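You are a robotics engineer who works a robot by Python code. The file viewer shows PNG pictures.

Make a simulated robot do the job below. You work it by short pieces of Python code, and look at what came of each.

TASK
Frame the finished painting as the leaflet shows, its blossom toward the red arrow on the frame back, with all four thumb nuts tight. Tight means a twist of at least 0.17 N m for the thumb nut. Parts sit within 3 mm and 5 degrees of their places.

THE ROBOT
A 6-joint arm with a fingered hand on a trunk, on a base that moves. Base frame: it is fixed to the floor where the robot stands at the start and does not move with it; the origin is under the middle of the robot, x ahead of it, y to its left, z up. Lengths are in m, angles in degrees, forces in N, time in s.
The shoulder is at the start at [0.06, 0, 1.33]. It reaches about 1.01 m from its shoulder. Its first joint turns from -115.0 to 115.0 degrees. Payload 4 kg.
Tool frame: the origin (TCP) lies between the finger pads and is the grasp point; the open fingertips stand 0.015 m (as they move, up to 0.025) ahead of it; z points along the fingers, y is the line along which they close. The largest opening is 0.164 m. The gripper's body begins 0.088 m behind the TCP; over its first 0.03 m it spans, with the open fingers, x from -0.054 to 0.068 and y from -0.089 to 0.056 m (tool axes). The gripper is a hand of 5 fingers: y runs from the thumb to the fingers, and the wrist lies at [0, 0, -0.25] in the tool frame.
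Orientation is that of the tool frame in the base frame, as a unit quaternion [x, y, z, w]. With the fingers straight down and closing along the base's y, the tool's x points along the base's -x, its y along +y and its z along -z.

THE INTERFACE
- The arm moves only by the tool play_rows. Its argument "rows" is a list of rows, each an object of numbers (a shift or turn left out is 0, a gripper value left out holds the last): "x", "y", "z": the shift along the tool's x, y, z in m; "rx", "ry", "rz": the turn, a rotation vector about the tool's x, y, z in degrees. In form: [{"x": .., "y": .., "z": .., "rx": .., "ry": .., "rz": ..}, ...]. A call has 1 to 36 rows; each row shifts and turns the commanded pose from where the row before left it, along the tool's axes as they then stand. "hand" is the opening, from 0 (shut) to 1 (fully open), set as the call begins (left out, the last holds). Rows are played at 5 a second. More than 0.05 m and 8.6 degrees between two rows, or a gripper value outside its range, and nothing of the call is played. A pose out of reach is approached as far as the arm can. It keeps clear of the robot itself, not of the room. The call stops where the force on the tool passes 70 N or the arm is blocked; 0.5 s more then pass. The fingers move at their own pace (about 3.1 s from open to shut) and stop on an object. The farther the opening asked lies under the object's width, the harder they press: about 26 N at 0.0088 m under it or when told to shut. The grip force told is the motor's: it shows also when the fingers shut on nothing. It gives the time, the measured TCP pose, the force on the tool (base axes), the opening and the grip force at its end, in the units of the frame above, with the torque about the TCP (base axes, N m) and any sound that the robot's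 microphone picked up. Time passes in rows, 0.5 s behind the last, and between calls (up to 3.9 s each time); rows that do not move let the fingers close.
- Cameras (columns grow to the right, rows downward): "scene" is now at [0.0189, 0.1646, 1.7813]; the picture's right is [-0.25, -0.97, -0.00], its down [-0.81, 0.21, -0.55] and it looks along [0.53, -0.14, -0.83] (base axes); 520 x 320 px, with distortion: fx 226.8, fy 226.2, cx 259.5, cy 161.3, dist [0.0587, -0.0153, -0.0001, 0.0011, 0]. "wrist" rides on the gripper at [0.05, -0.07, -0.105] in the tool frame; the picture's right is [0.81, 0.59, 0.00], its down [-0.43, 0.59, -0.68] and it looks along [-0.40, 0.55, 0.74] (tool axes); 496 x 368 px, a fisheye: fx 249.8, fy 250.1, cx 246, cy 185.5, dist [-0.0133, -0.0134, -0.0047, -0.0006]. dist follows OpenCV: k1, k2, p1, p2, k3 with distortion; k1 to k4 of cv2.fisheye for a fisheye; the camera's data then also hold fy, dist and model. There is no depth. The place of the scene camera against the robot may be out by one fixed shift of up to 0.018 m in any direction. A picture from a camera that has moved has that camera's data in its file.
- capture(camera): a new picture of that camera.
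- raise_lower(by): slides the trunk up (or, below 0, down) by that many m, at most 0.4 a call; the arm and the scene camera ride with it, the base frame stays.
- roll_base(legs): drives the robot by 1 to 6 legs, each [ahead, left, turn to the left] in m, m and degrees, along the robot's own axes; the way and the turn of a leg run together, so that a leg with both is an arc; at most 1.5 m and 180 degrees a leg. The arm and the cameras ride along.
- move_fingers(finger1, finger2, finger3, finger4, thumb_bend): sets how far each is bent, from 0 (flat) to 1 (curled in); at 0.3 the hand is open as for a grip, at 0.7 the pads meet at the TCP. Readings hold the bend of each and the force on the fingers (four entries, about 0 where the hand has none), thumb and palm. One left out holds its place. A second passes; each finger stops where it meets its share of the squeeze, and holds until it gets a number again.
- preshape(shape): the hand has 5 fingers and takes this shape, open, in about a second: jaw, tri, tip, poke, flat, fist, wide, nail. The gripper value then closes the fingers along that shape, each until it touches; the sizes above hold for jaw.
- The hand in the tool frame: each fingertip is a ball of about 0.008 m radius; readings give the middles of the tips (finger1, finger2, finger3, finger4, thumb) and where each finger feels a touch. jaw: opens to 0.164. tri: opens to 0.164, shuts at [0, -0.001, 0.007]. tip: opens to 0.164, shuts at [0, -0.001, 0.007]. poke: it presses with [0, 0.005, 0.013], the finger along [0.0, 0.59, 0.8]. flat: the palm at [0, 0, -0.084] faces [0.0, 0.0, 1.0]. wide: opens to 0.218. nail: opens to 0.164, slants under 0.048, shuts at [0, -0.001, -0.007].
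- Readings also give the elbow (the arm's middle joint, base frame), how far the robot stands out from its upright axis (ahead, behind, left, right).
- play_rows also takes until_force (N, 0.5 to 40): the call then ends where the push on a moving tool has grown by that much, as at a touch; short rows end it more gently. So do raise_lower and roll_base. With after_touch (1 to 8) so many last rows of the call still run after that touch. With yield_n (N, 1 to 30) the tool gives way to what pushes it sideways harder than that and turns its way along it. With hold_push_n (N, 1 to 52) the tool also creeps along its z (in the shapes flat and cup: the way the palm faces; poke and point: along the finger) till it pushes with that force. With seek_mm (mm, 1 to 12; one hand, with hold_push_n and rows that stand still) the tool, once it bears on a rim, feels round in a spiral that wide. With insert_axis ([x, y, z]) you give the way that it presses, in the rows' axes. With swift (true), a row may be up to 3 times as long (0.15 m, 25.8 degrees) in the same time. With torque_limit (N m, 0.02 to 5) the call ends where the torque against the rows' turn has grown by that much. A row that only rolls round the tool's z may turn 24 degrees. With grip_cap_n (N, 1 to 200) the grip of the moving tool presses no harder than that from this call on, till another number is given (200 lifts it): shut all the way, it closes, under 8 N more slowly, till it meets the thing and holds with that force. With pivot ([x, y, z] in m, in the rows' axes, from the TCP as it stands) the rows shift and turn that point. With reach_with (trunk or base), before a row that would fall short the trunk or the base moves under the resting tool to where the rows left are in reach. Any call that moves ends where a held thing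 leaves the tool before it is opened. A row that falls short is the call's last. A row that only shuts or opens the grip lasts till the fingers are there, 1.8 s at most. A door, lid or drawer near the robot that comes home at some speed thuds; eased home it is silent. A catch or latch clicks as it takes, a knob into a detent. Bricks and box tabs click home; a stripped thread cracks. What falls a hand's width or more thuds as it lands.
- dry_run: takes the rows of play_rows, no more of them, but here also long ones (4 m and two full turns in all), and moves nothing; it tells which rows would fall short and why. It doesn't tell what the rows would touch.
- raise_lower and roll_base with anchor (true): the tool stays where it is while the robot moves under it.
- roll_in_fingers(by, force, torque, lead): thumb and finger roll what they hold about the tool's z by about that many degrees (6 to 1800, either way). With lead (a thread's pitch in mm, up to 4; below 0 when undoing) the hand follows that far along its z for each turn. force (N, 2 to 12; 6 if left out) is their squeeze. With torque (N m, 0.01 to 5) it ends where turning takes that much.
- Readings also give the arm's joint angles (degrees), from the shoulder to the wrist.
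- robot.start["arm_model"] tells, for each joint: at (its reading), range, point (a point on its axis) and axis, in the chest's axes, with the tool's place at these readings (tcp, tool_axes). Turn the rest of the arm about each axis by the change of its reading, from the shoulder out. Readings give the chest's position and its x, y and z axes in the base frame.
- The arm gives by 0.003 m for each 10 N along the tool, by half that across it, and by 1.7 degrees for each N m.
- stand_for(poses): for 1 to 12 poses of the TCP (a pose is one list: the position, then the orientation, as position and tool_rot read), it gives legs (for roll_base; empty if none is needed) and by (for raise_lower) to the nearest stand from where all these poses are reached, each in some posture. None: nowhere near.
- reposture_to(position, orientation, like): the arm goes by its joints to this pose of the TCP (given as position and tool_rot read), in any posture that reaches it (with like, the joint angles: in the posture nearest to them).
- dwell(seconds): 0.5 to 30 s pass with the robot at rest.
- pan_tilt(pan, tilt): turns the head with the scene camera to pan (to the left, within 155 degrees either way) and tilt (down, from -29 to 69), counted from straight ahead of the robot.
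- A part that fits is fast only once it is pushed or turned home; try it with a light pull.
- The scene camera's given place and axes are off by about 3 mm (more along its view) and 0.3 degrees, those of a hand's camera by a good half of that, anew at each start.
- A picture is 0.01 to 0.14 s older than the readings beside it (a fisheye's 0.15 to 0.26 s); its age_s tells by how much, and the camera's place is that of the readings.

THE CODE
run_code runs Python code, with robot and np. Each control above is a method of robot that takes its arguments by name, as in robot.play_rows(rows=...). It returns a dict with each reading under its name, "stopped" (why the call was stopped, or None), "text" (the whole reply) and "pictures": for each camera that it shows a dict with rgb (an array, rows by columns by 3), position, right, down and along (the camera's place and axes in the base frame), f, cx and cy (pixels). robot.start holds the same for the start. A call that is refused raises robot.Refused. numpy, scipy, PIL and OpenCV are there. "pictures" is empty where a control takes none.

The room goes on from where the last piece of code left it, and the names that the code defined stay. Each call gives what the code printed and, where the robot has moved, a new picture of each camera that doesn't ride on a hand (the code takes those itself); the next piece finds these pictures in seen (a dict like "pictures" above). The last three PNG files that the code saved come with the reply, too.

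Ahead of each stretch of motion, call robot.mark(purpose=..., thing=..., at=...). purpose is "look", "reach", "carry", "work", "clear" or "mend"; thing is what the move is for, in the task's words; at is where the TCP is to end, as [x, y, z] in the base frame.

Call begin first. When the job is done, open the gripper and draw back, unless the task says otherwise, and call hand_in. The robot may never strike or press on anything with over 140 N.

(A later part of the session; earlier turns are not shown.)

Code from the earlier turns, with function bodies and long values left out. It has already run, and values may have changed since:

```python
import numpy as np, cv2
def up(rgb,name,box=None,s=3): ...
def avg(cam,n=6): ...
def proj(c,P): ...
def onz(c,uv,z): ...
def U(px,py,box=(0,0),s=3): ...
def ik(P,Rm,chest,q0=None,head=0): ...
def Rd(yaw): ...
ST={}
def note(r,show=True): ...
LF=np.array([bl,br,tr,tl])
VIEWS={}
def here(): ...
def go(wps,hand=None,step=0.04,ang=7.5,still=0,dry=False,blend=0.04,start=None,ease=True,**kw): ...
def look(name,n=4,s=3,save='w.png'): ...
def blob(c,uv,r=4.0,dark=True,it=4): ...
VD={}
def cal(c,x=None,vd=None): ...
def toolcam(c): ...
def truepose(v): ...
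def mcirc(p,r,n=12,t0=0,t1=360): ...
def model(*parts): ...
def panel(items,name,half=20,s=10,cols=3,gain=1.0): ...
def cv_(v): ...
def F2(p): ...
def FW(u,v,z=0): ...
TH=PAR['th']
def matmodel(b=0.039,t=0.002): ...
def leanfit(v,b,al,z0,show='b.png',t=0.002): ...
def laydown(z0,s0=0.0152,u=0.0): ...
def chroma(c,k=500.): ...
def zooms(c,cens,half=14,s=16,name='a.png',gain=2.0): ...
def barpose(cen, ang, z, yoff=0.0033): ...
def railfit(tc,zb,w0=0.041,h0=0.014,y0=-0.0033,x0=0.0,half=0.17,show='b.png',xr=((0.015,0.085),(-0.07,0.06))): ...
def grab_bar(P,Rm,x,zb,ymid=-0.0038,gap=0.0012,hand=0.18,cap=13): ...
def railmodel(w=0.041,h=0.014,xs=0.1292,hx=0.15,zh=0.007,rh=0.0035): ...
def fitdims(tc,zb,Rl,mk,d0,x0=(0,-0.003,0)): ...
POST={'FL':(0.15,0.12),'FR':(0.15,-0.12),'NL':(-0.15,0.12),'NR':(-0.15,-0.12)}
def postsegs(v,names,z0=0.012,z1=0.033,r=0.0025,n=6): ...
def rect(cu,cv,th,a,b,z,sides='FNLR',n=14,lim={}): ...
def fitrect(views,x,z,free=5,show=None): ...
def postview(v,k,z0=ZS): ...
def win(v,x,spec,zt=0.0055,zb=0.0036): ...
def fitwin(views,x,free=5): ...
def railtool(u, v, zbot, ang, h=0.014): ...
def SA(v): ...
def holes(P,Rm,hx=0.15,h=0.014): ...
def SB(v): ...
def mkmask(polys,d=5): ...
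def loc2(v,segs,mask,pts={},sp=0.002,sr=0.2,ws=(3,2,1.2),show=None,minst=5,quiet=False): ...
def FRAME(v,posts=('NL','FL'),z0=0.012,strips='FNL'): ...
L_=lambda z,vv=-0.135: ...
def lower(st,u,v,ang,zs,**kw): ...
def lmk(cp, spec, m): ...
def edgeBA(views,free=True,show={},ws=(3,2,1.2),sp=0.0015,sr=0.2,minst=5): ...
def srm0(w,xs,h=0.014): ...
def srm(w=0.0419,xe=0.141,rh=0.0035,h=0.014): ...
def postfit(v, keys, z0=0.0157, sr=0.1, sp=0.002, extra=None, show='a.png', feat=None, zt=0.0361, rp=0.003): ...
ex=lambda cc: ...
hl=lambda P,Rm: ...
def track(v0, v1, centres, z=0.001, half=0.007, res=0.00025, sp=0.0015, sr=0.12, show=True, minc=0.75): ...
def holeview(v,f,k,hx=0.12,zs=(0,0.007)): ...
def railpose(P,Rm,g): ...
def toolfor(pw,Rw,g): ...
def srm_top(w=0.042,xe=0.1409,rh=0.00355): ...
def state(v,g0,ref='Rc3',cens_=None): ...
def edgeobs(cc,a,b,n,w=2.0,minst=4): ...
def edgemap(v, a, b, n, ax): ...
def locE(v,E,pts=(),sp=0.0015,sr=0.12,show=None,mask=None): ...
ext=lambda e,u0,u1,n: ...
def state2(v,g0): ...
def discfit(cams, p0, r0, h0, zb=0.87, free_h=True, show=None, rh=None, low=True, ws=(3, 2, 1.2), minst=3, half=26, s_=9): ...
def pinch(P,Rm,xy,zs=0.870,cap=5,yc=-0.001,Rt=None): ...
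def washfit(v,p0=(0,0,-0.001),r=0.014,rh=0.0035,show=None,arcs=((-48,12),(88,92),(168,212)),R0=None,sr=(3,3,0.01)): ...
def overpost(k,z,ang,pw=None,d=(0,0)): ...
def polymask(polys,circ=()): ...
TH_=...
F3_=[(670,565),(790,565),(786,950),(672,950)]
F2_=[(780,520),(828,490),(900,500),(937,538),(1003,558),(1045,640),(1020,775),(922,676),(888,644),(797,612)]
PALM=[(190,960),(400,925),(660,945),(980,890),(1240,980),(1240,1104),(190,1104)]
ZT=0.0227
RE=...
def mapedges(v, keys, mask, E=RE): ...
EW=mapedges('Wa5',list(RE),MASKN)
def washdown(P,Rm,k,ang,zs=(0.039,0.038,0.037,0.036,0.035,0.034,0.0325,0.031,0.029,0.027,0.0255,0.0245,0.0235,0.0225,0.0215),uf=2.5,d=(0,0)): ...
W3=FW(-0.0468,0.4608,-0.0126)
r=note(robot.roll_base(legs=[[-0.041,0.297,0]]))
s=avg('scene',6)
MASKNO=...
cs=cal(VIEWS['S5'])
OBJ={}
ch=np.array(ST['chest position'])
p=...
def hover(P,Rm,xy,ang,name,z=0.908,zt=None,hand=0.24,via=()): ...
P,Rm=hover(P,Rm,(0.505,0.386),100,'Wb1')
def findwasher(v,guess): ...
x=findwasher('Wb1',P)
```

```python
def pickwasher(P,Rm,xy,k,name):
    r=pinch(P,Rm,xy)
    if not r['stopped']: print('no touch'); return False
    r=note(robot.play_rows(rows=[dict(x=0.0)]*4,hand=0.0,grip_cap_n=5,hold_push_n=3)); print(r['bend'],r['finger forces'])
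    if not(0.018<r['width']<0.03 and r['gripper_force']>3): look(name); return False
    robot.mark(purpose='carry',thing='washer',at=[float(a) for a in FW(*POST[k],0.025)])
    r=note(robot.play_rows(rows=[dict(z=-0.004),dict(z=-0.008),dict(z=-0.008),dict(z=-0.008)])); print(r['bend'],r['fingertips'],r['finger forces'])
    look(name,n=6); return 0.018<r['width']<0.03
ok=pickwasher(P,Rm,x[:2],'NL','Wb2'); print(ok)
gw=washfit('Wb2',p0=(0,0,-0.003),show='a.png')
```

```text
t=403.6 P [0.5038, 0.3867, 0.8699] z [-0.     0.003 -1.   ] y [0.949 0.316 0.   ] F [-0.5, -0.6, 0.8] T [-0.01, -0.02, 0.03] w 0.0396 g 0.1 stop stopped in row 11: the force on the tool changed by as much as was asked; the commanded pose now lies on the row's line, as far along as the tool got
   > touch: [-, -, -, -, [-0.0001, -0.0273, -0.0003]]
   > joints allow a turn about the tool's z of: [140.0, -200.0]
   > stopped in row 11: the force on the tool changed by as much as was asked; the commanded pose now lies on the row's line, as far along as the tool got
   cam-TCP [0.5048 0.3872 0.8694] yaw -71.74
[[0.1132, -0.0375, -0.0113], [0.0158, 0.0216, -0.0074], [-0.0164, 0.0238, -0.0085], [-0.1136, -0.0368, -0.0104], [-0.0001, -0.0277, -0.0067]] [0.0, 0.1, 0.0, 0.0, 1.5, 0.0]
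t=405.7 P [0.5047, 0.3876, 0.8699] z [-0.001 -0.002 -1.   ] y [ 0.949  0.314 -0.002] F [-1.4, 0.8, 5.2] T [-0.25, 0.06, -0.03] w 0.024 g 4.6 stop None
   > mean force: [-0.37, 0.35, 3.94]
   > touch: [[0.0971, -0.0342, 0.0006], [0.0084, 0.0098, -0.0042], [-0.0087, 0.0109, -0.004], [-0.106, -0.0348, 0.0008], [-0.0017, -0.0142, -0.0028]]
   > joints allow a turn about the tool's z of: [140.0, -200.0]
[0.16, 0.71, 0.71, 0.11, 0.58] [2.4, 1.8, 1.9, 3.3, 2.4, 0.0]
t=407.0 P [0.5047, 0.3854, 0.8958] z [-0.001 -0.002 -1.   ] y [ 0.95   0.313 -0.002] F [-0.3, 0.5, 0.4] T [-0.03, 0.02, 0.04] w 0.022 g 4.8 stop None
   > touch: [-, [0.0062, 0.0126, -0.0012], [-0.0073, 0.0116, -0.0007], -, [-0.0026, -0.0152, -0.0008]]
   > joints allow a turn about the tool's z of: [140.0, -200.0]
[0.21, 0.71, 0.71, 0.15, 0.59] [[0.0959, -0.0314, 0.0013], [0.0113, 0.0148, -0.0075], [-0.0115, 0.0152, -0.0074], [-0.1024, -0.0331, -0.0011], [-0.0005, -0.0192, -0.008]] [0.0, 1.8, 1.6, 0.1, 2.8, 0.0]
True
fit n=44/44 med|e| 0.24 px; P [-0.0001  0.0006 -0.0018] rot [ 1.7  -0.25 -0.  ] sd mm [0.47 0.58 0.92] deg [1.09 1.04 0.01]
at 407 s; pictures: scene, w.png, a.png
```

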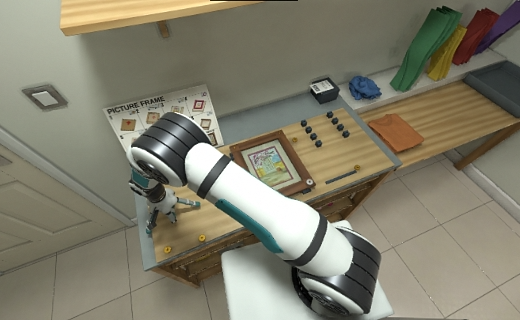

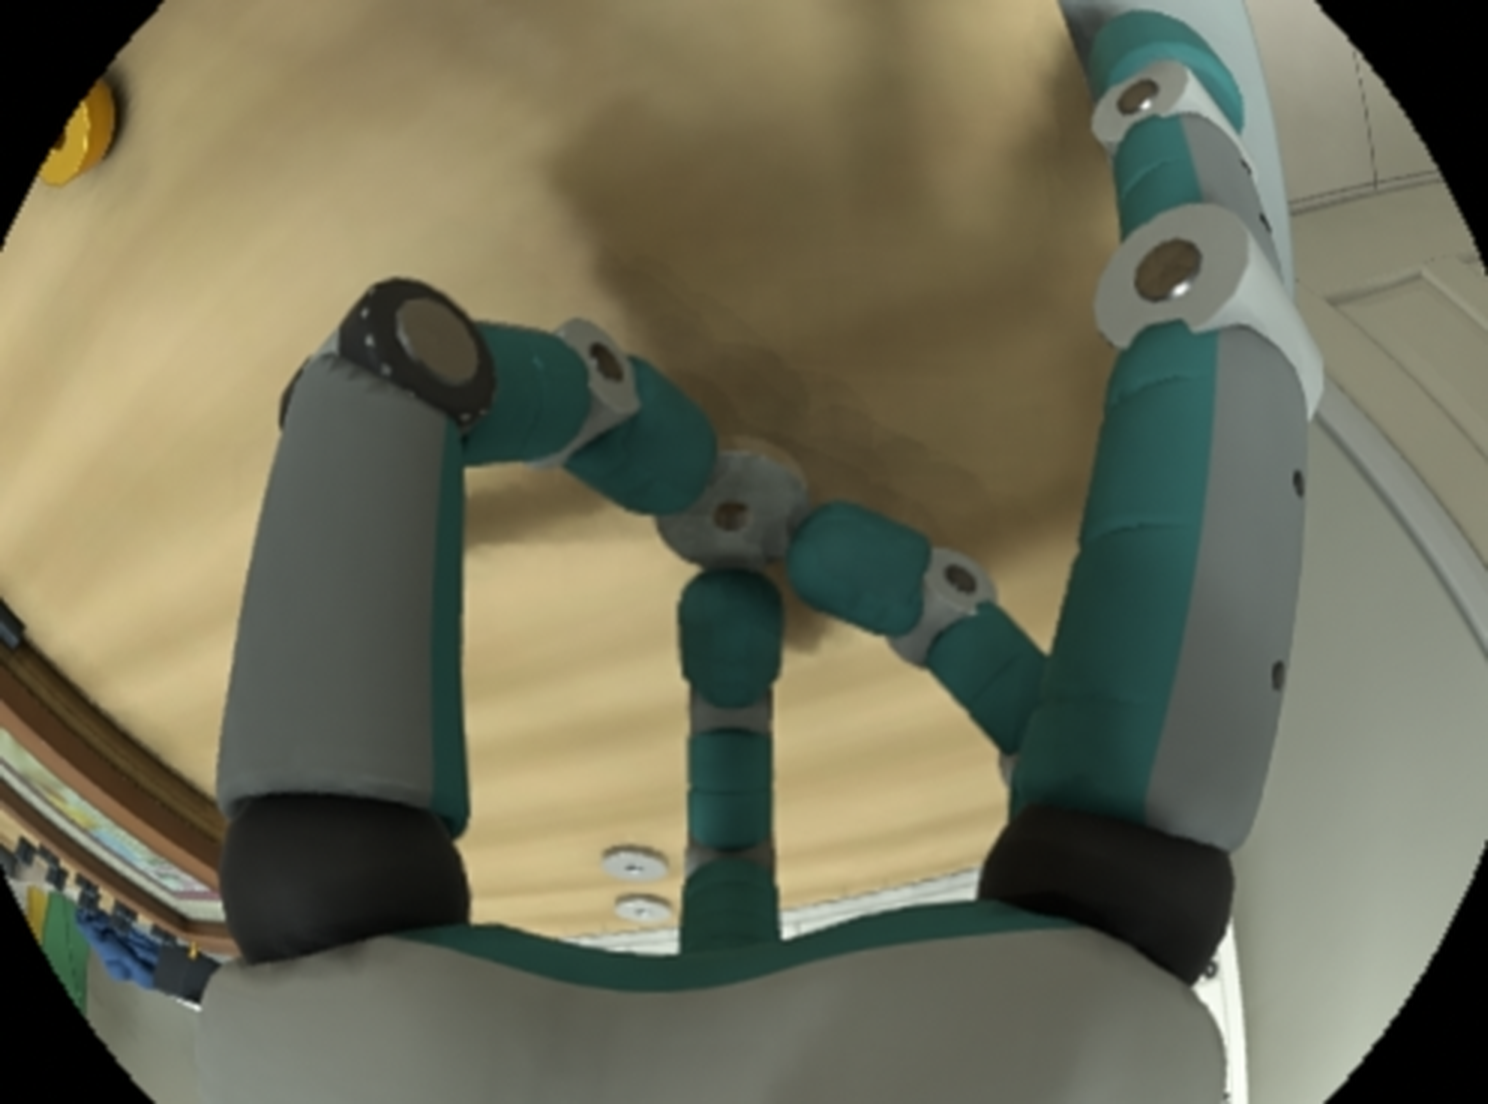

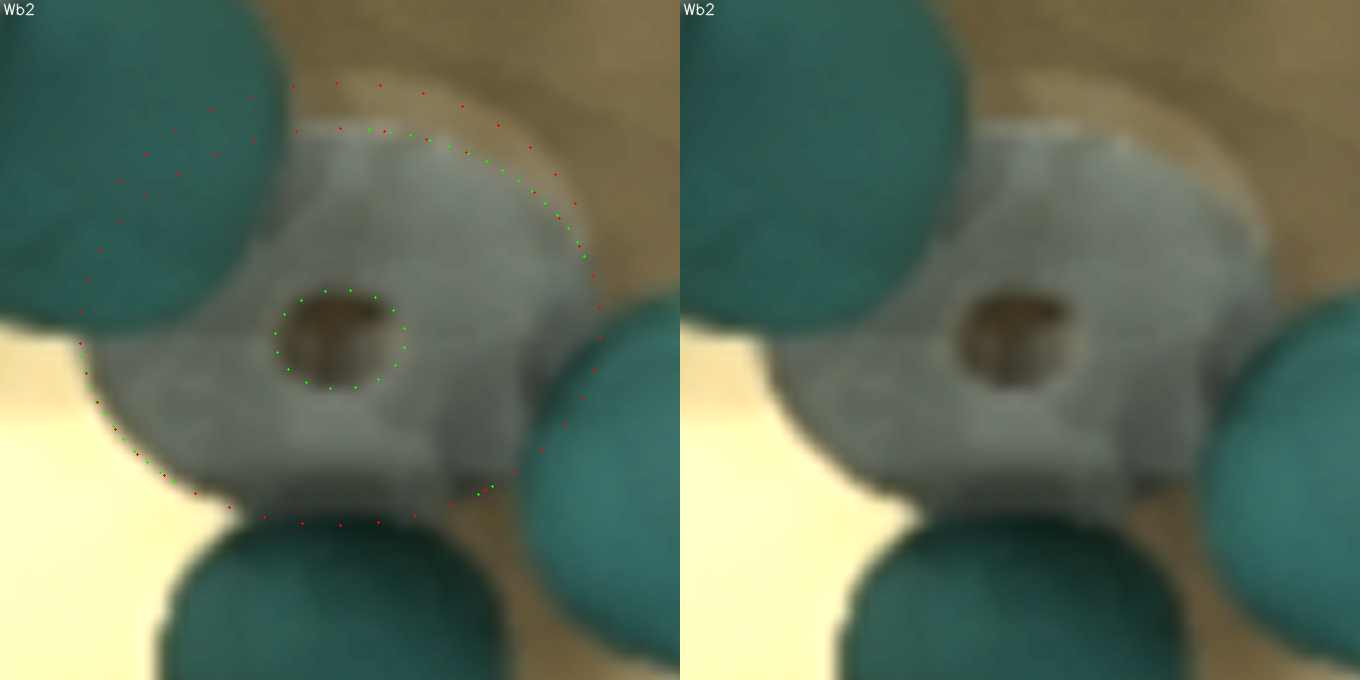

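```python
F1w=[(1078,20),(1150,0),(1260,20),(1290,200),(1335,390),(1320,430),(1275,830),(1240,980),(972,910),(998,810),(1040,560),(1058,380),(1036,320),(1072,250),(1056,140)]
MASKN=polymask([TH_,F3_,F2_,F1w,PALM],[(730,505,88)])
def washcentre(v,z=-0.003):
    g=washfit(v,p0=(0,0,z)); tc=toolcam(VIEWS[v]); d=g[0]-tc['position']; p=tc['position']+d*(z-tc['position'][2])/d[2]; return np.r_[p[:2],z+0.005]
def carryto(k,ang,name,z=0.058,zc=0.955,odo=np.zeros(3),extra=()):
    P,Rm=here(); P=P+odo; Pt,Rt=overpost(k,z,ang); d=P-Pt; d[2]=0; d/=np.linalg.norm(d)
    wps=[(np.r_[(P-0.01*d)[:2],zc-0.015],Rm)]+list(extra)+[(np.r_[(Pt+0.06*d)[:2],zc],Rt),(Pt,Rt)]
    r=go(wps,start=(P,Rm),step=0.025,blend=0.025,still=3); print(r['bend'],r['finger forces'])
    look(name,n=8); VD[name]=np.r_[odo,0,0,0]
    P,Rm=locE(name,list(RE.values()),mask=MASKN,show='b.png',sr=0.15,sp=0.003); return P,Rm
ODO=np.array([0.002,-0.001,-0.001])
P,Rm=carryto('NL',75,'Wb3',odo=ODO)
PW=washcentre('Wb3'); print(PW,(F2(P+Rm@PW)*1e3).round(1))
def pv(v,k,z0=ZT,r_=0.003):
    cc=cv_(v); p=np.array(POST[k]); return (v+' '+k,cc,FW(*p,0.03),[(mcirc(FW(*p,z0),0.0035,20)[0],(0,255,0)),(mcirc(FW(*p,0.0361),0.0025,16)[0],(255,0,255)),(np.linspace(FW(*p,z0),FW(*p,0.0361),8),(0,255,255))])
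def wv(v):
    return ('w',toolcam(VIEWS[v]),PW-[0,0,0.005],[(model(mcirc(PW-[0,0,0.005],0.014,40),mcirc(PW-[0,0,0.005],0.0035,16),mcirc(PW,0.014,14,-110,10))[0],(255,0,0))])
panel([pv('Wb3','NL'),wv('Wb3')],'a.png',half=32,s=10,cols=2,gain=1.8)
```

```text
t=411.3 P [0.4487, 0.0359, 0.9432] z [-0.004 -0.001 -1.   ] y [ 0.993 -0.116 -0.004] F [-0.2, 0.2, -0.5] T [0.0, 0.0, 0.0] w 0.022 g 4.9 stop None
   > mean force: [-0.13, -0.37, -0.3]
   > touch: [-, [0.0057, 0.0119, -0.0011], [-0.0069, 0.0122, -0.0007], -, [-0.0025, -0.0141, -0.0013]]
   > joints allow a turn about the tool's z of: [160.0, -190.0]
   cam-TCP [0.448  0.0375 0.9438] err mm [-2.5  1.8  1.2] deg [-0.16  0.11  0.15]
[0.23, 0.71, 0.71, 0.15, 0.59] [0.0, 2.5, 1.5, 0.0, 3.1, 0.0]
[(11, -0.06), (22, 0.05), (1, 0.07), (19, 0.04), (20, -0.09), (18, 0.07)] vd [-0.3 -1.9 -0.4] [ 0.04 -0.03  0.23] sd [0.32 0.23 0.72] pose [-0.1521  0.1206  0.0609] yaw-TH -104.61 [-0.12  0.09]
fit n=44/44 med|e| 0.14 px; P [-0.0001  0.0003 -0.0024] rot [2.64 0.36 0.  ] sd mm [0.37 0.48 0.72] deg [0.75 0.79 0.01]
[ 0.0002 -0.0001  0.002 ] [-152.1  120.8   58.9]
at 411 s; pictures: scene, w.png, b.png, a.png
```

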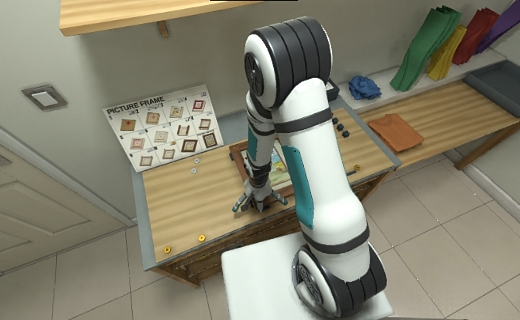

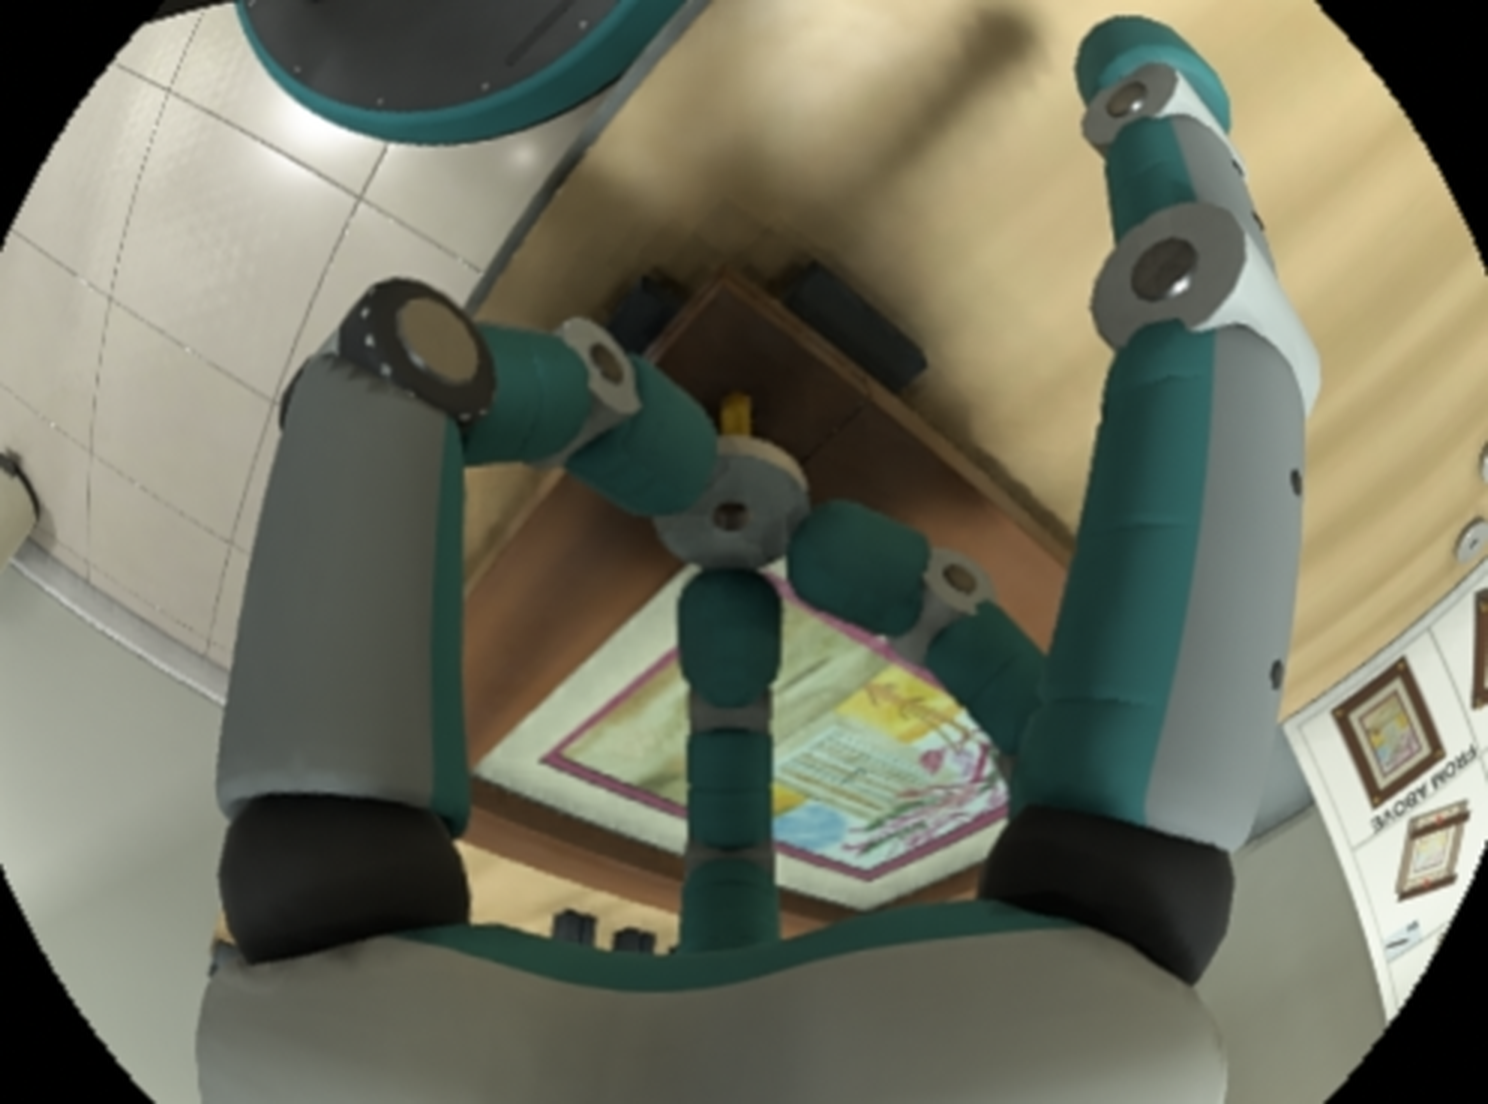

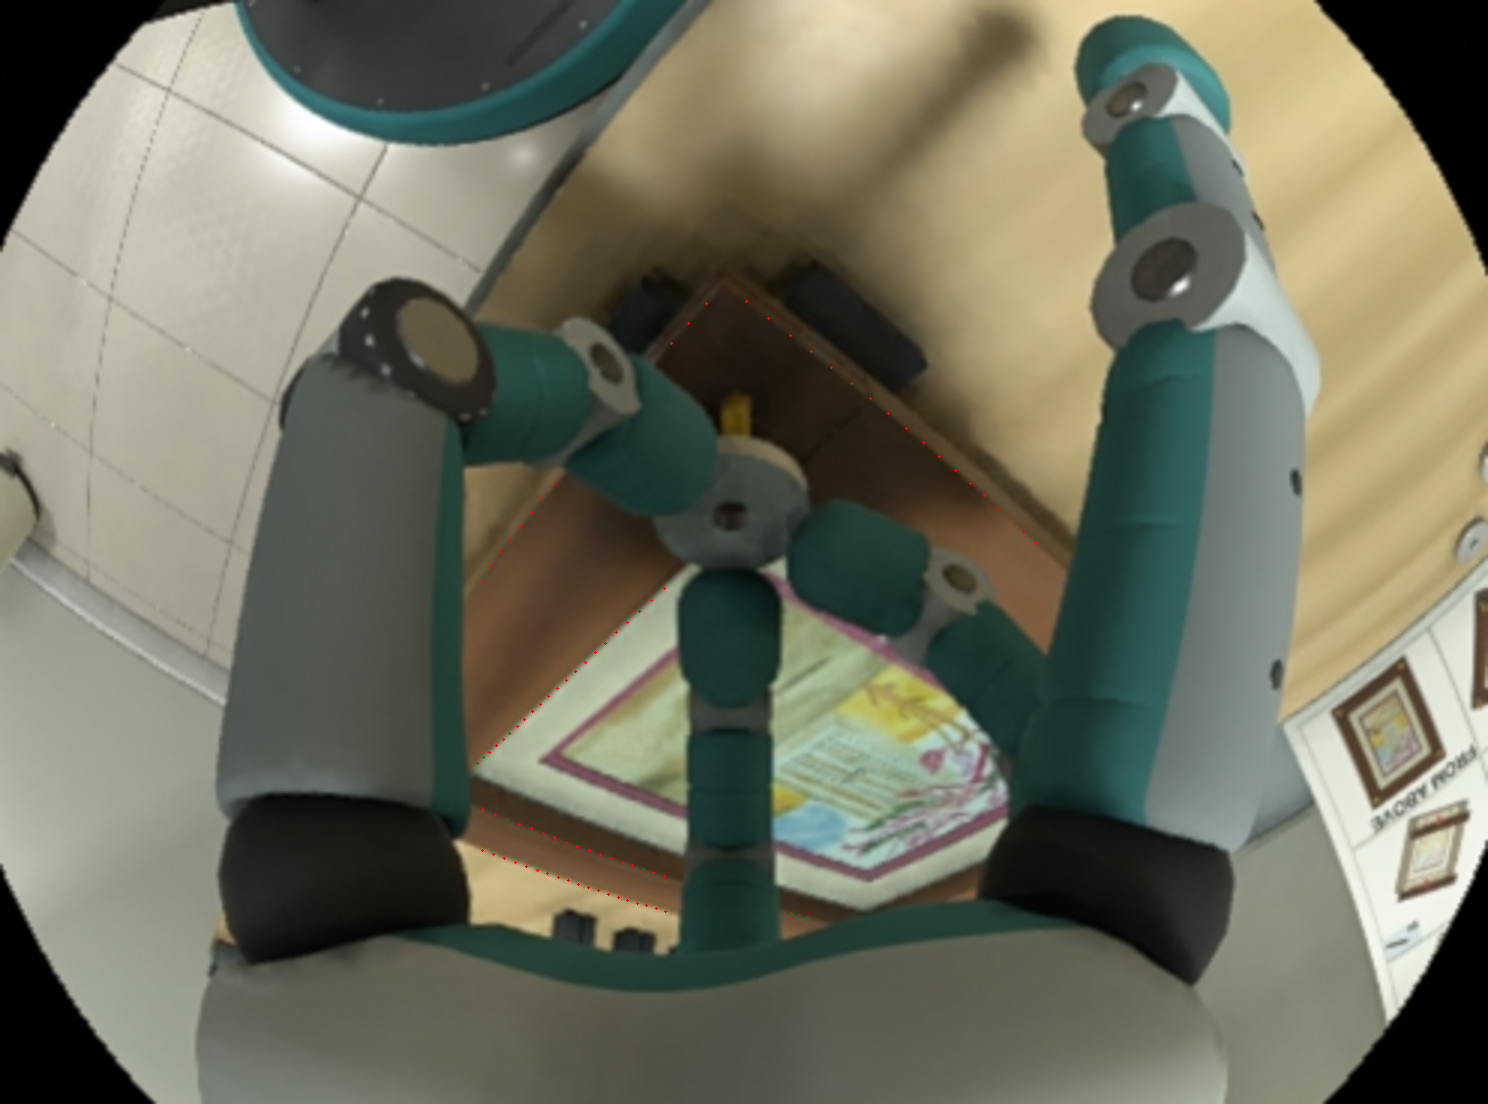

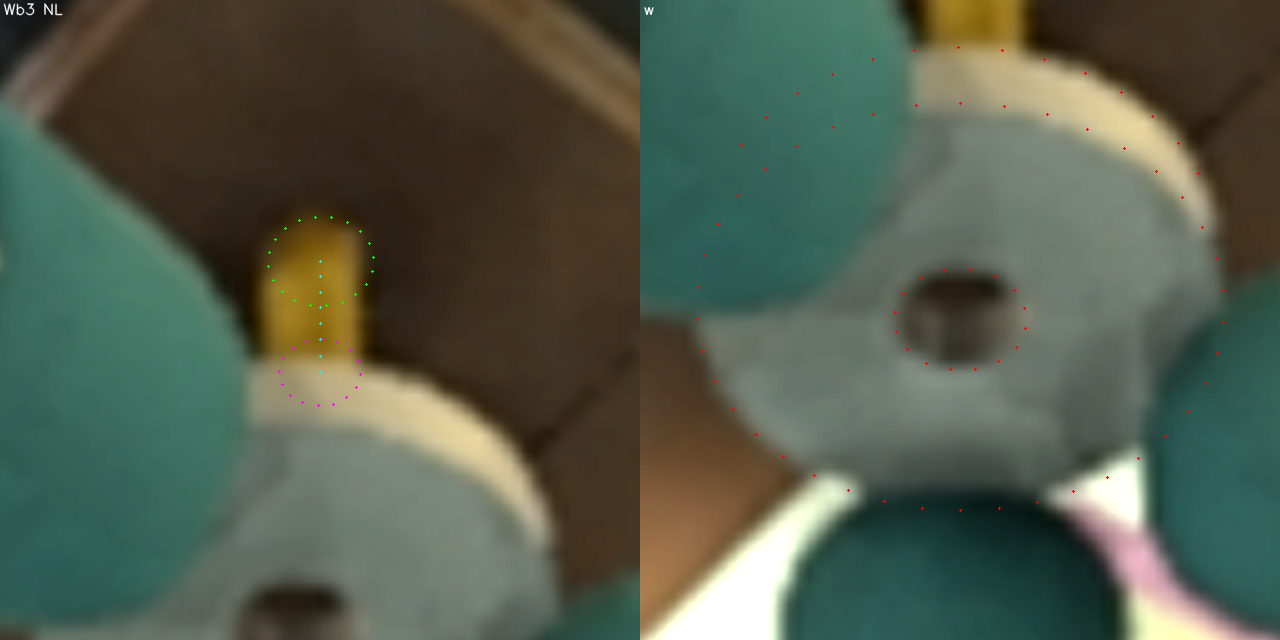

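```python
def approach(P,Rm,k,ang,v0,v1,d=(0,0)):
    global EW
    EW=mapedges(v0,list(RE),MASKN)
    Pt,Rt=overpost(k,0.0390,ang,d=d); A=overpost(k,0.045,ang,d=d)[0]
    r=go([(A,Rt),(Pt,Rt)],start=(P,Rm),step=0.005,ang=1,blend=0.003,still=3)
    look(v1,n=8); VD[v1]=np.r_[VD[v0][:3]*0.5,0,0,0]
    P,Rm=locE(v1,EW,mask=MASKN,sr=0.15); print('washer in hand',washcentre(v1),'off mm',((F2(P+Rm@PW)-np.r_[np.array(POST[k])+d,0])*1e3).round(1)); return P,Rm
PW=np.array([0.0001,-0.0003,0.002]); D=np.array([-0.0004,-0.00035])
P,Rm=approach(P,Rm,'NL',75,'Wb3','Wb4',D)
```

```text
t=413.4 P [0.451, 0.0357, 0.9221] z [-0.004  0.002 -1.   ] y [ 0.992 -0.123 -0.004] F [0.8, 0.0, -0.7] T [0.0, -0.01, -0.03] w 0.022 g 4.5 stop None
   > mean force: [0.13, -0.18, 0.03]
   > touch: [-, [0.0058, 0.0121, -0.0007], [-0.0068, 0.012, -0.0019], -, [-0.0025, -0.0137, -0.0017]]
   > joints allow a turn about the tool's z of: [160.0, -190.0]
   cam-TCP [0.4504 0.0369 0.9232] err mm [ 0.3  1.8 -0.3] deg [ 0.11  0.22 -0.27]
[(11, -0.04), (21, 0.03), (16, -0.05), (16, 0.02), (17, 0.03)] vd [-0.8 -1.2  0.1] [0.11 0.04 0.16] sd [0.34 0.21 0.64] pose [-0.1504  0.1205  0.0406] yaw-TH -105.12 [0.22 0.26]
fit n=44/44 med|e| 0.18 px; P [ 0.0002 -0.     -0.003 ] rot [2.61 0.41 0.  ] sd mm [0.36 0.46 0.69] deg [0.81 0.77 0.01]
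washer in hand [0.0002 0.     0.002 ] off mm [-0.3  1.1 38.6]
at 413 s; pictures: scene, w.png
```

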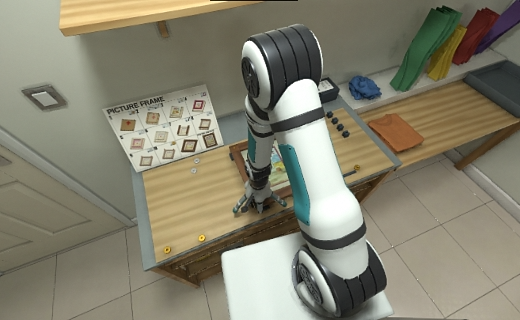

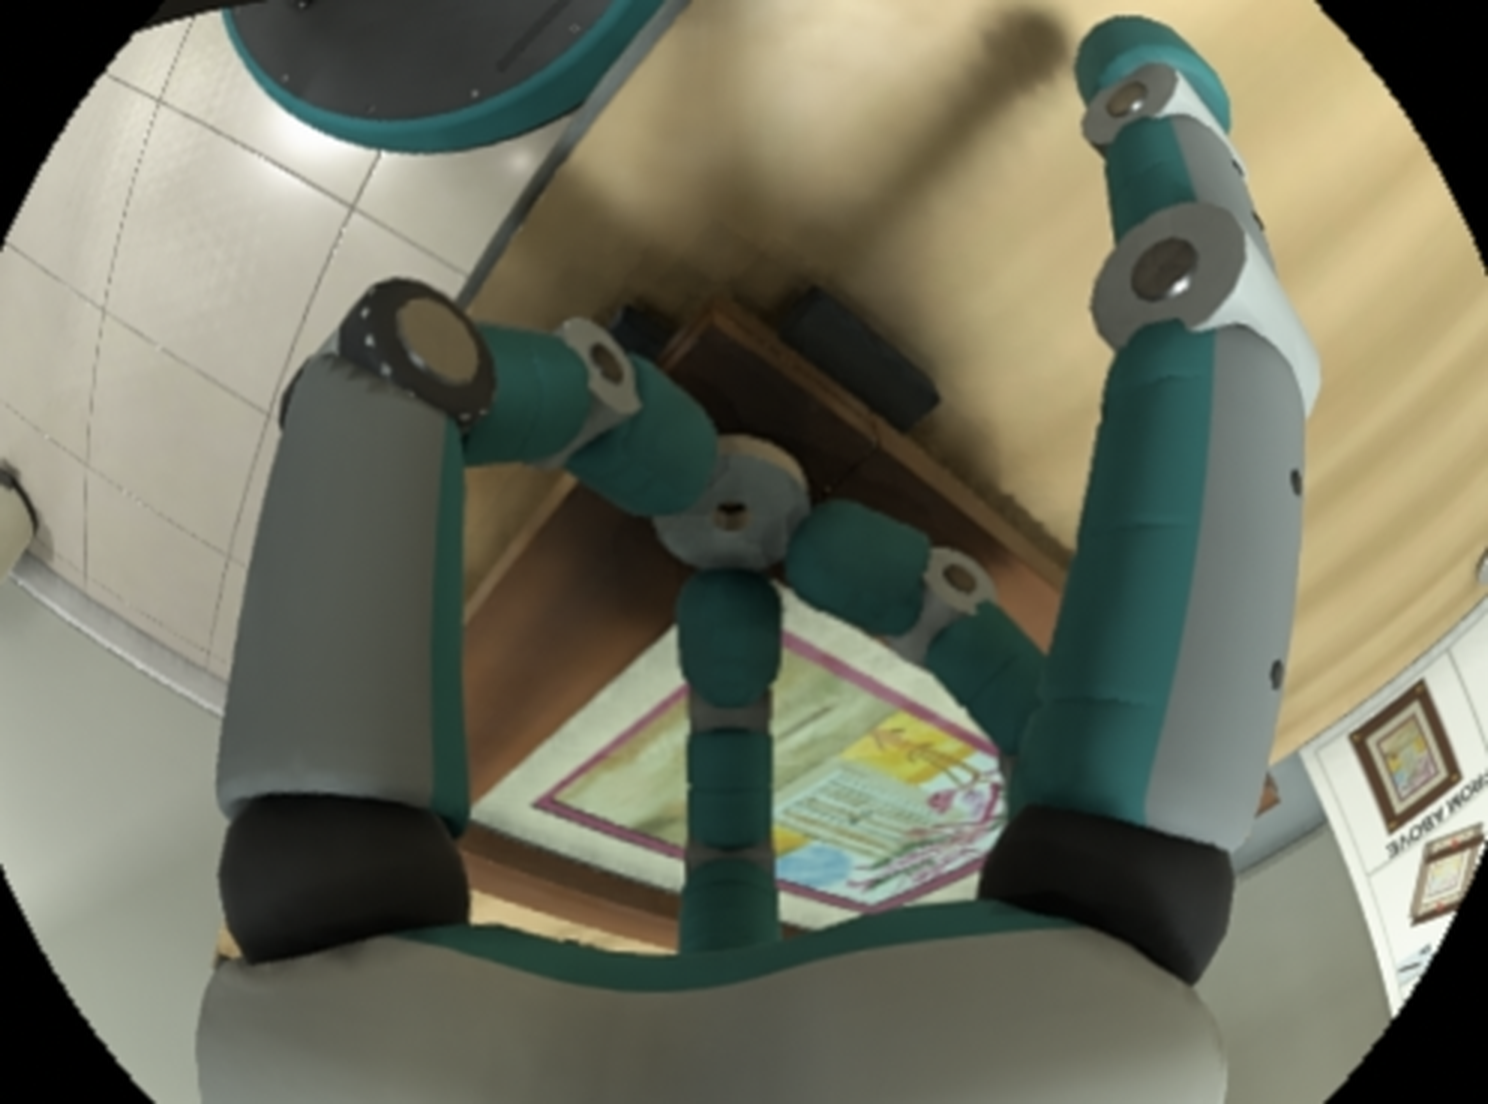

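```python
ZD=(0.0385,0.0382,0.0376,0.037,0.036,0.035,0.034,0.0325,0.031,0.029,0.027,0.0255,0.0245,0.0235,0.0225,0.0215)
r=washdown(P,Rm,'NL',75,zs=ZD,d=D)
c=look('Wb5',n=6); VD['Wb5']=np.zeros(6)
P,Rm=locE('Wb5',EW,mask=MASKN,sr=0.15); print((F2(P+Rm@PW)*1e3).round(1))
```

```text
t=417.4 P [0.4513, 0.0348, 0.9076] z [ 0.003 -0.    -1.   ] y [ 0.992 -0.124  0.003] F [-0.2, -0.8, 0.3] T [-0.02, -0.03, 0.0] w 0.0219 g 5.0 stop stopped in row 17: the force on the tool changed by as much as was asked; the commanded pose now lies on the row's line, as far along as the tool got
   > touch: [-, [0.0053, 0.0126, -0.0008], [-0.0062, 0.0121, -0.001], -, [-0.0035, -0.0136, -0.001]]
   > joints allow a turn about the tool's z of: [160.0, -200.0]
   > stopped in row 17: the force on the tool changed by as much as was asked; the commanded pose now lies on the row's line, as far along as the tool got
   cam-TCP [0.4515 0.0361 0.9086] yaw -97.04
[0.24, 0.71, 0.71, 0.18, 0.59] [0.1, 3.2, 1.6, 0.1, 3.5, 0.0]
[(9, -0.12), (20, 0.03), (5, 0.56), (15, -0.15), (18, 0.07)] vd [-0.8 -1.3 -0.7] [0.02 0.15 0.09] sd [0.36 0.25 0.68] pose [-0.1497  0.1192  0.0252] yaw-TH -105.20 [-0.04 -0.1 ]
[-150.   119.3   23.2]
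at 417 s; pictures: scene, w.png
```

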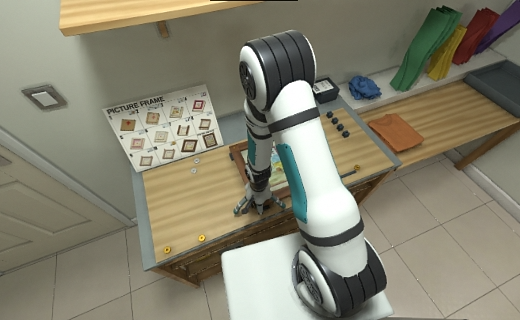

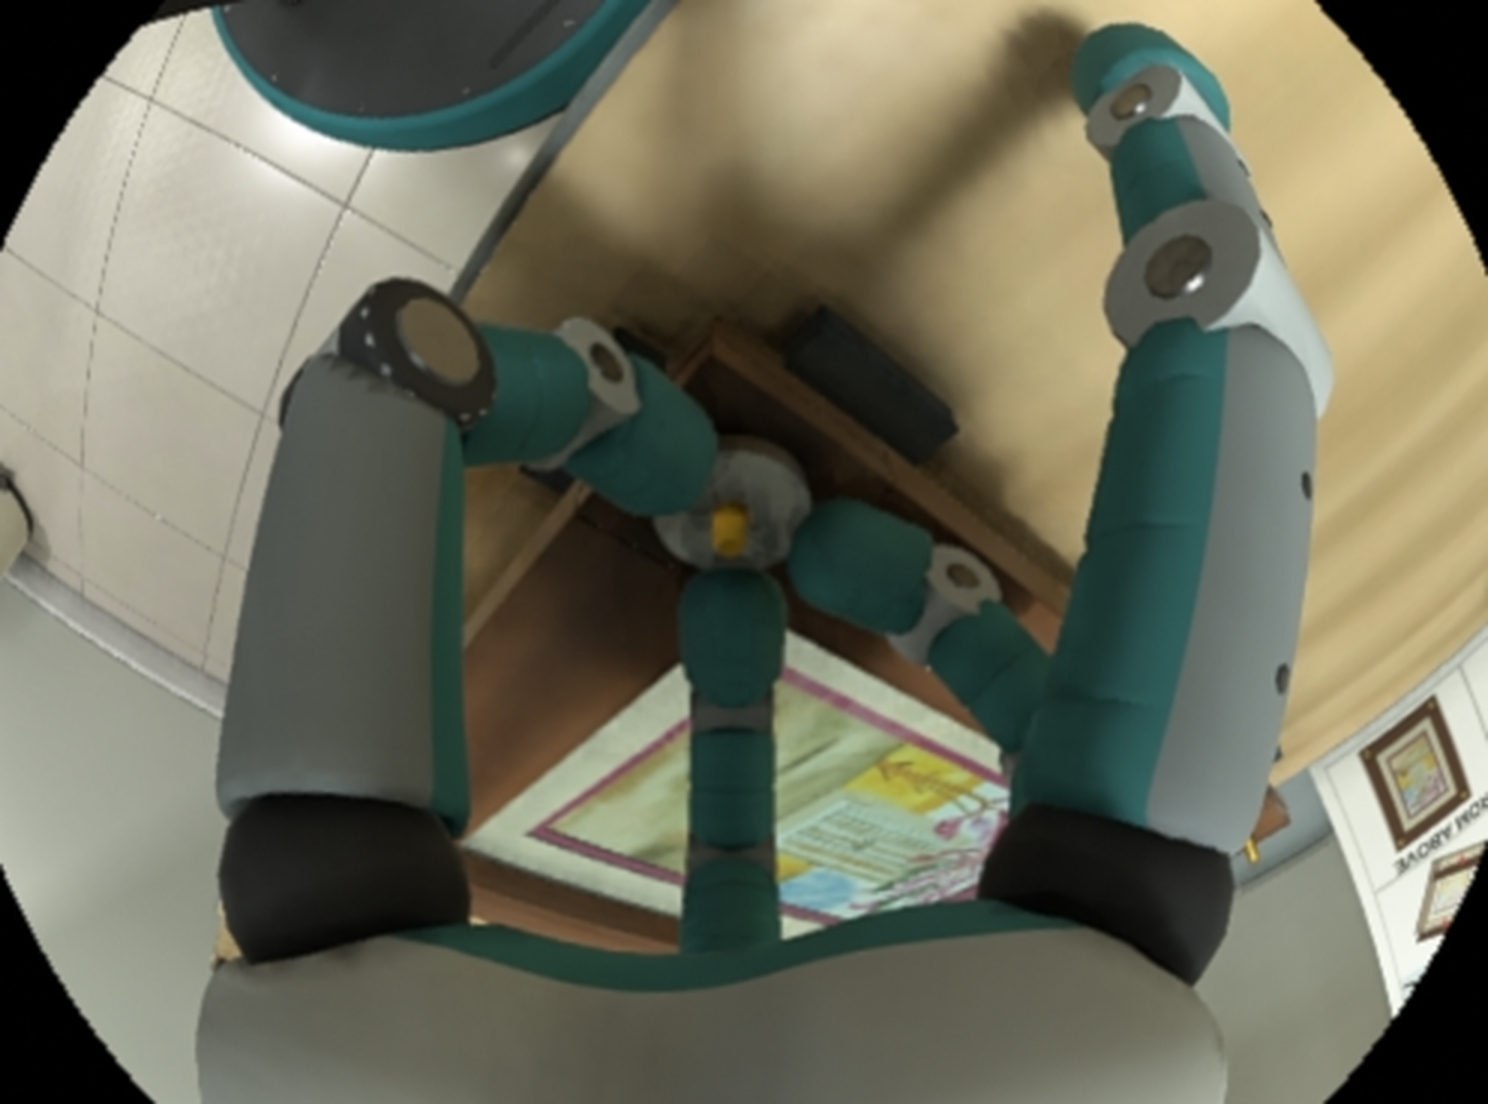

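```python
def letgo(P,thing='washer',hand=0.24):
    robot.mark(purpose='clear',thing=thing,at=[float(a) for a in P+[0,0,0.04]])
    r=note(robot.play_rows(rows=[dict(x=0.0)]*3,hand=hand),False); print('let go',r['width'],r['ft_force'],r['finger forces'],r['bend'])
letgo(P)
W2=FW(0.123,0.3305,-0.0126)
robot.mark(purpose='reach',thing='washer',at=[float(a) for a in W2])
P,Rm=hover(P,Rm,W2,90,'Wc1',zt=0.95,via=[(P+[0,0,0.045],Rm)])
x=findwasher('Wc1',P)
```

```text
let go 0.039 [0.1, 0.6, 1.0] [0.0, 0.0, 0.0, 0.0, 0.0, 0.0] [0.03, 0.66, 0.66, 0.0, 0.54]
t=422.9 P [0.6909, 0.2829, 0.9075] z [ 0.  0. -1.] y [0.99  0.142 0.   ] F [0.5, 0.4, 0.6] T [0.03, 0.0, 0.0] w 0.039 g 0.1 stop None
   > mean force: [0.46, 0.36, 0.07]
   > joints allow a turn about the tool's z of: [150.0, -190.0]
   cam-TCP [0.6922 0.283  0.9086] err mm [ 2.  -0.2  0.6] deg [ 0.04  0.01 -0.11]
[0.03, 0.66, 0.66, 0.0, 0.54]
[735.4779 407.8199]
xy [0.693  0.2837] frame [126.  330.6] dia 28.0 h 5.0 hole 6.4 med 0.09
at 423 s; pictures: scene, w.png, a.png
```

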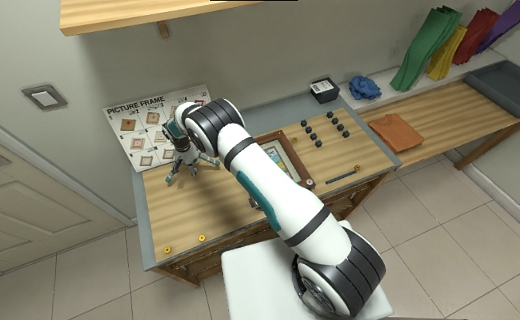

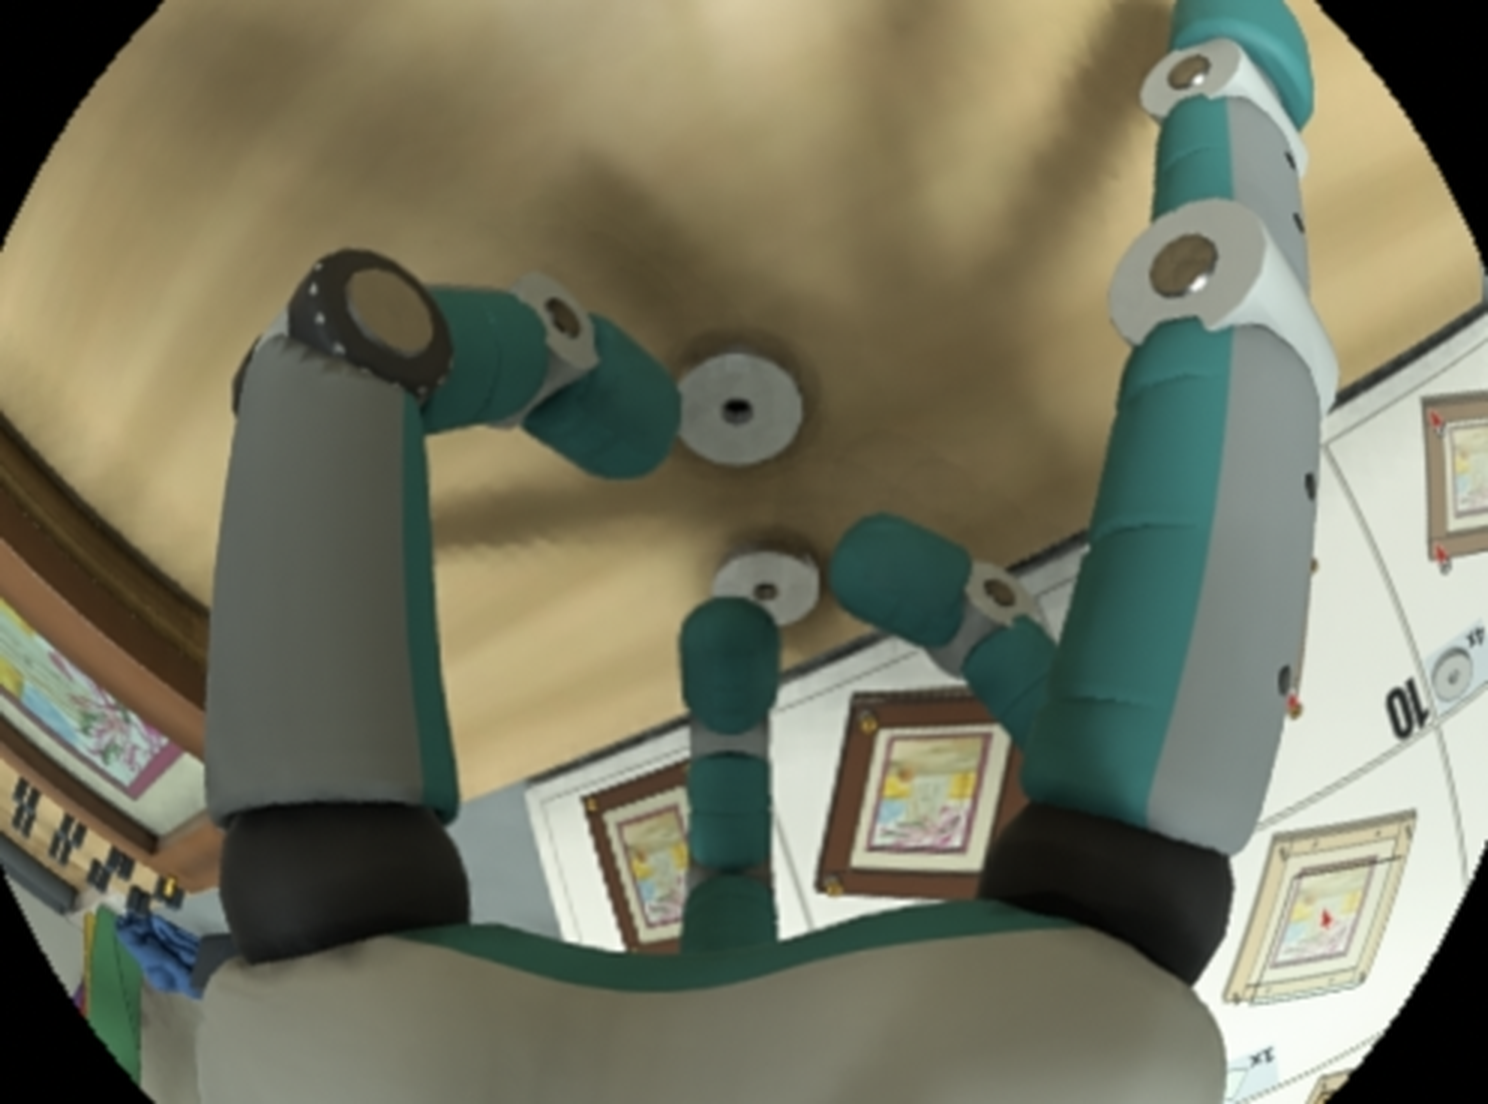

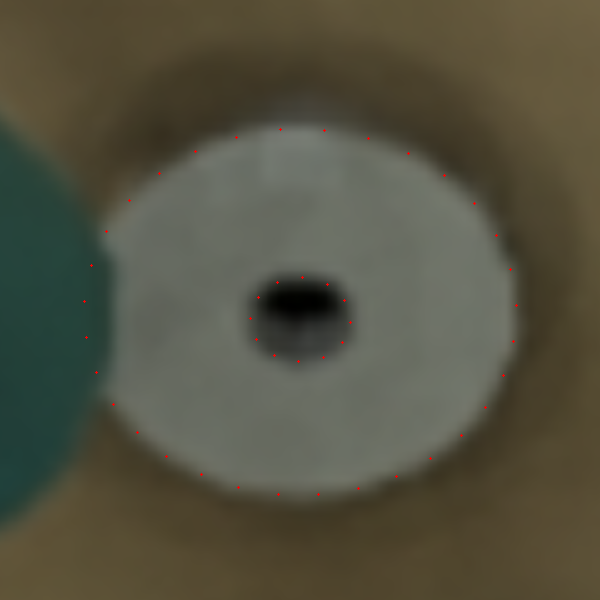

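```python
c=cv_('Wc1'); W1=onz(c,U(765,591),0.875); print('w1',W1.round(4),(F2(W1)*1e3).round(1))
for q in ((525,780),(650,730),(830,648),(1060,540),(1400,362)): print('foot',(F2(onz(c,U(*q),0.870))*1e3).round(0))
ok=pickwasher(P,Rm,x[:2],'FR','Wc2'); print(ok)
if ok:
    P,Rm=carryto('FR',105,'Wc3',zc=0.96)
    PW=washcentre('Wc3'); print(PW,(F2(P+Rm@PW)*1e3).round(1))
    panel([pv('Wc3','FR'),wv('Wc3')],'a.png',half=32,s=10,cols=2,gain=1.8)
```

```text
w1 [0.7451 0.2648 0.875 ] [174.8 304.5  -7.6]
foot [212. 166. -13.]
foot [212. 232. -13.]
foot [210. 304. -13.]
foot [211. 378. -13.]
foot [214. 502. -13.]
t=426.0 P [0.6915, 0.2838, 0.8698] z [ 0.001  0.002 -1.   ] y [0.99  0.142 0.002] F [-0.7, -0.4, 2.1] T [-0.04, -0.05, 0.0] w 0.0391 g 0.0 stop stopped in row 11: the force on the tool changed by as much as was asked; the commanded pose now lies on the row's line, as far along as the tool got
   > touch: [-, -, [-0.0249, 0.0364, -0.0033], -, -]
   > joints allow a turn about the tool's z of: [150.0, -190.0]
   > stopped in row 11: the force on the tool changed by as much as was asked; the commanded pose now lies on the row's line, as far along as the tool got
   cam-TCP [0.6941 0.2852 0.8705] yaw -81.83
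[[0.1098, -0.0351, -0.0081], [0.0165, 0.0228, -0.0076], [-0.0157, 0.0223, -0.0078], [-0.1095, -0.0356, -0.0084], [0.0003, -0.0281, -0.0076]] [0.0, 0.0, 1.6, 0.0, 0.1, 0.0]
t=427.9 P [0.6922, 0.2829, 0.8708] z [-0.004  0.001 -1.   ] y [ 0.99   0.144 -0.004] F [-1.7, -0.7, 5.2] T [0.02, 0.15, -0.01] w 0.0231 g 5.2 stop None
   > mean force: [-0.39, -0.4, 4.16]
   > touch: [[0.1048, -0.0343, 0.0015], [0.0096, 0.0092, -0.0021], [-0.0081, 0.0105, -0.0016], [-0.1057, -0.0336, 0.0023], [-0.0035, -0.0141, -0.0008]]
   > joints allow a turn about the tool's z of: [150.0, -190.0]
[0.12, 0.71, 0.71, 0.12, 0.58] [2.4, 2.4, 1.8, 2.2, 2.9, 0.1]
t=429.1 P [0.6922, 0.2833, 0.8978] z [ 0.  0. -1.] y [0.99  0.142 0.   ] F [0.9, 0.4, -0.3] T [0.01, -0.03, -0.01] w 0.0222 g 4.9 stop None
   > touch: [-, [0.0076, 0.0102, -0.0008], [-0.0075, 0.0125, -0.001], -, [-0.0037, -0.0144, -0.0006]]
   > joints allow a turn about the tool's z of: [150.0, -190.0]
[0.15, 0.71, 0.71, 0.19, 0.59] [[0.1014, -0.0329, -0.0012], [0.0114, 0.015, -0.0077], [-0.0108, 0.0153, -0.0088], [-0.098, -0.032, 0.0009], [0.0008, -0.0183, -0.008]] [0.1, 2.5, 2.0, 0.0, 3.6, 0.0]
True
t=434.2 P [0.7808, -0.1608, 0.9421] z [-0.002 -0.006 -1.   ] y [ 0.92   0.391 -0.004] F [1.3, 0.1, 0.8] T [-0.02, 0.01, 0.02] w 0.0215 g 3.1 stop None
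   > mean force: [-0.02, -0.26, -0.48]
   > touch: [-, [0.0053, 0.0125, -0.0012], [-0.0083, 0.0114, 0.0001], -, [-0.0027, -0.0141, -0.0005]]
   > joints allow a turn about the tool's z of: [200.0, -130.0]
   cam-TCP [ 0.7804 -0.1601  0.9435] err mm [-1.4 -1.4  0.9] deg [-0.39  0.07 -0.35]
[0.16, 0.71, 0.71, 0.16, 0.59] [0.0, 1.5, 0.4, 0.0, 1.6, 0.0]
[(21, 0.05), (18, -0.18), (10, -0.14), (10, 0.08)] vd [-1.6  0.5 -0.9] [ 0.29 -0.77  0.01] sd [0.67 0.49 0.41] pose [ 0.1487 -0.1202  0.061 ] yaw-TH -75.35 [-0.1 -0.7]
fit n=44/44 med|e| 0.19 px; P [-0.0009 -0.0002 -0.0023] rot [ 3.27  4.29 -0.  ] sd mm [0.39 0.51 0.77] deg [0.81 0.8  0.01]
[-0.0005 -0.0006  0.002 ] [ 148.3 -120.9   59. ]
at 434 s; pictures: scene, w.png, b.png, a.png
```

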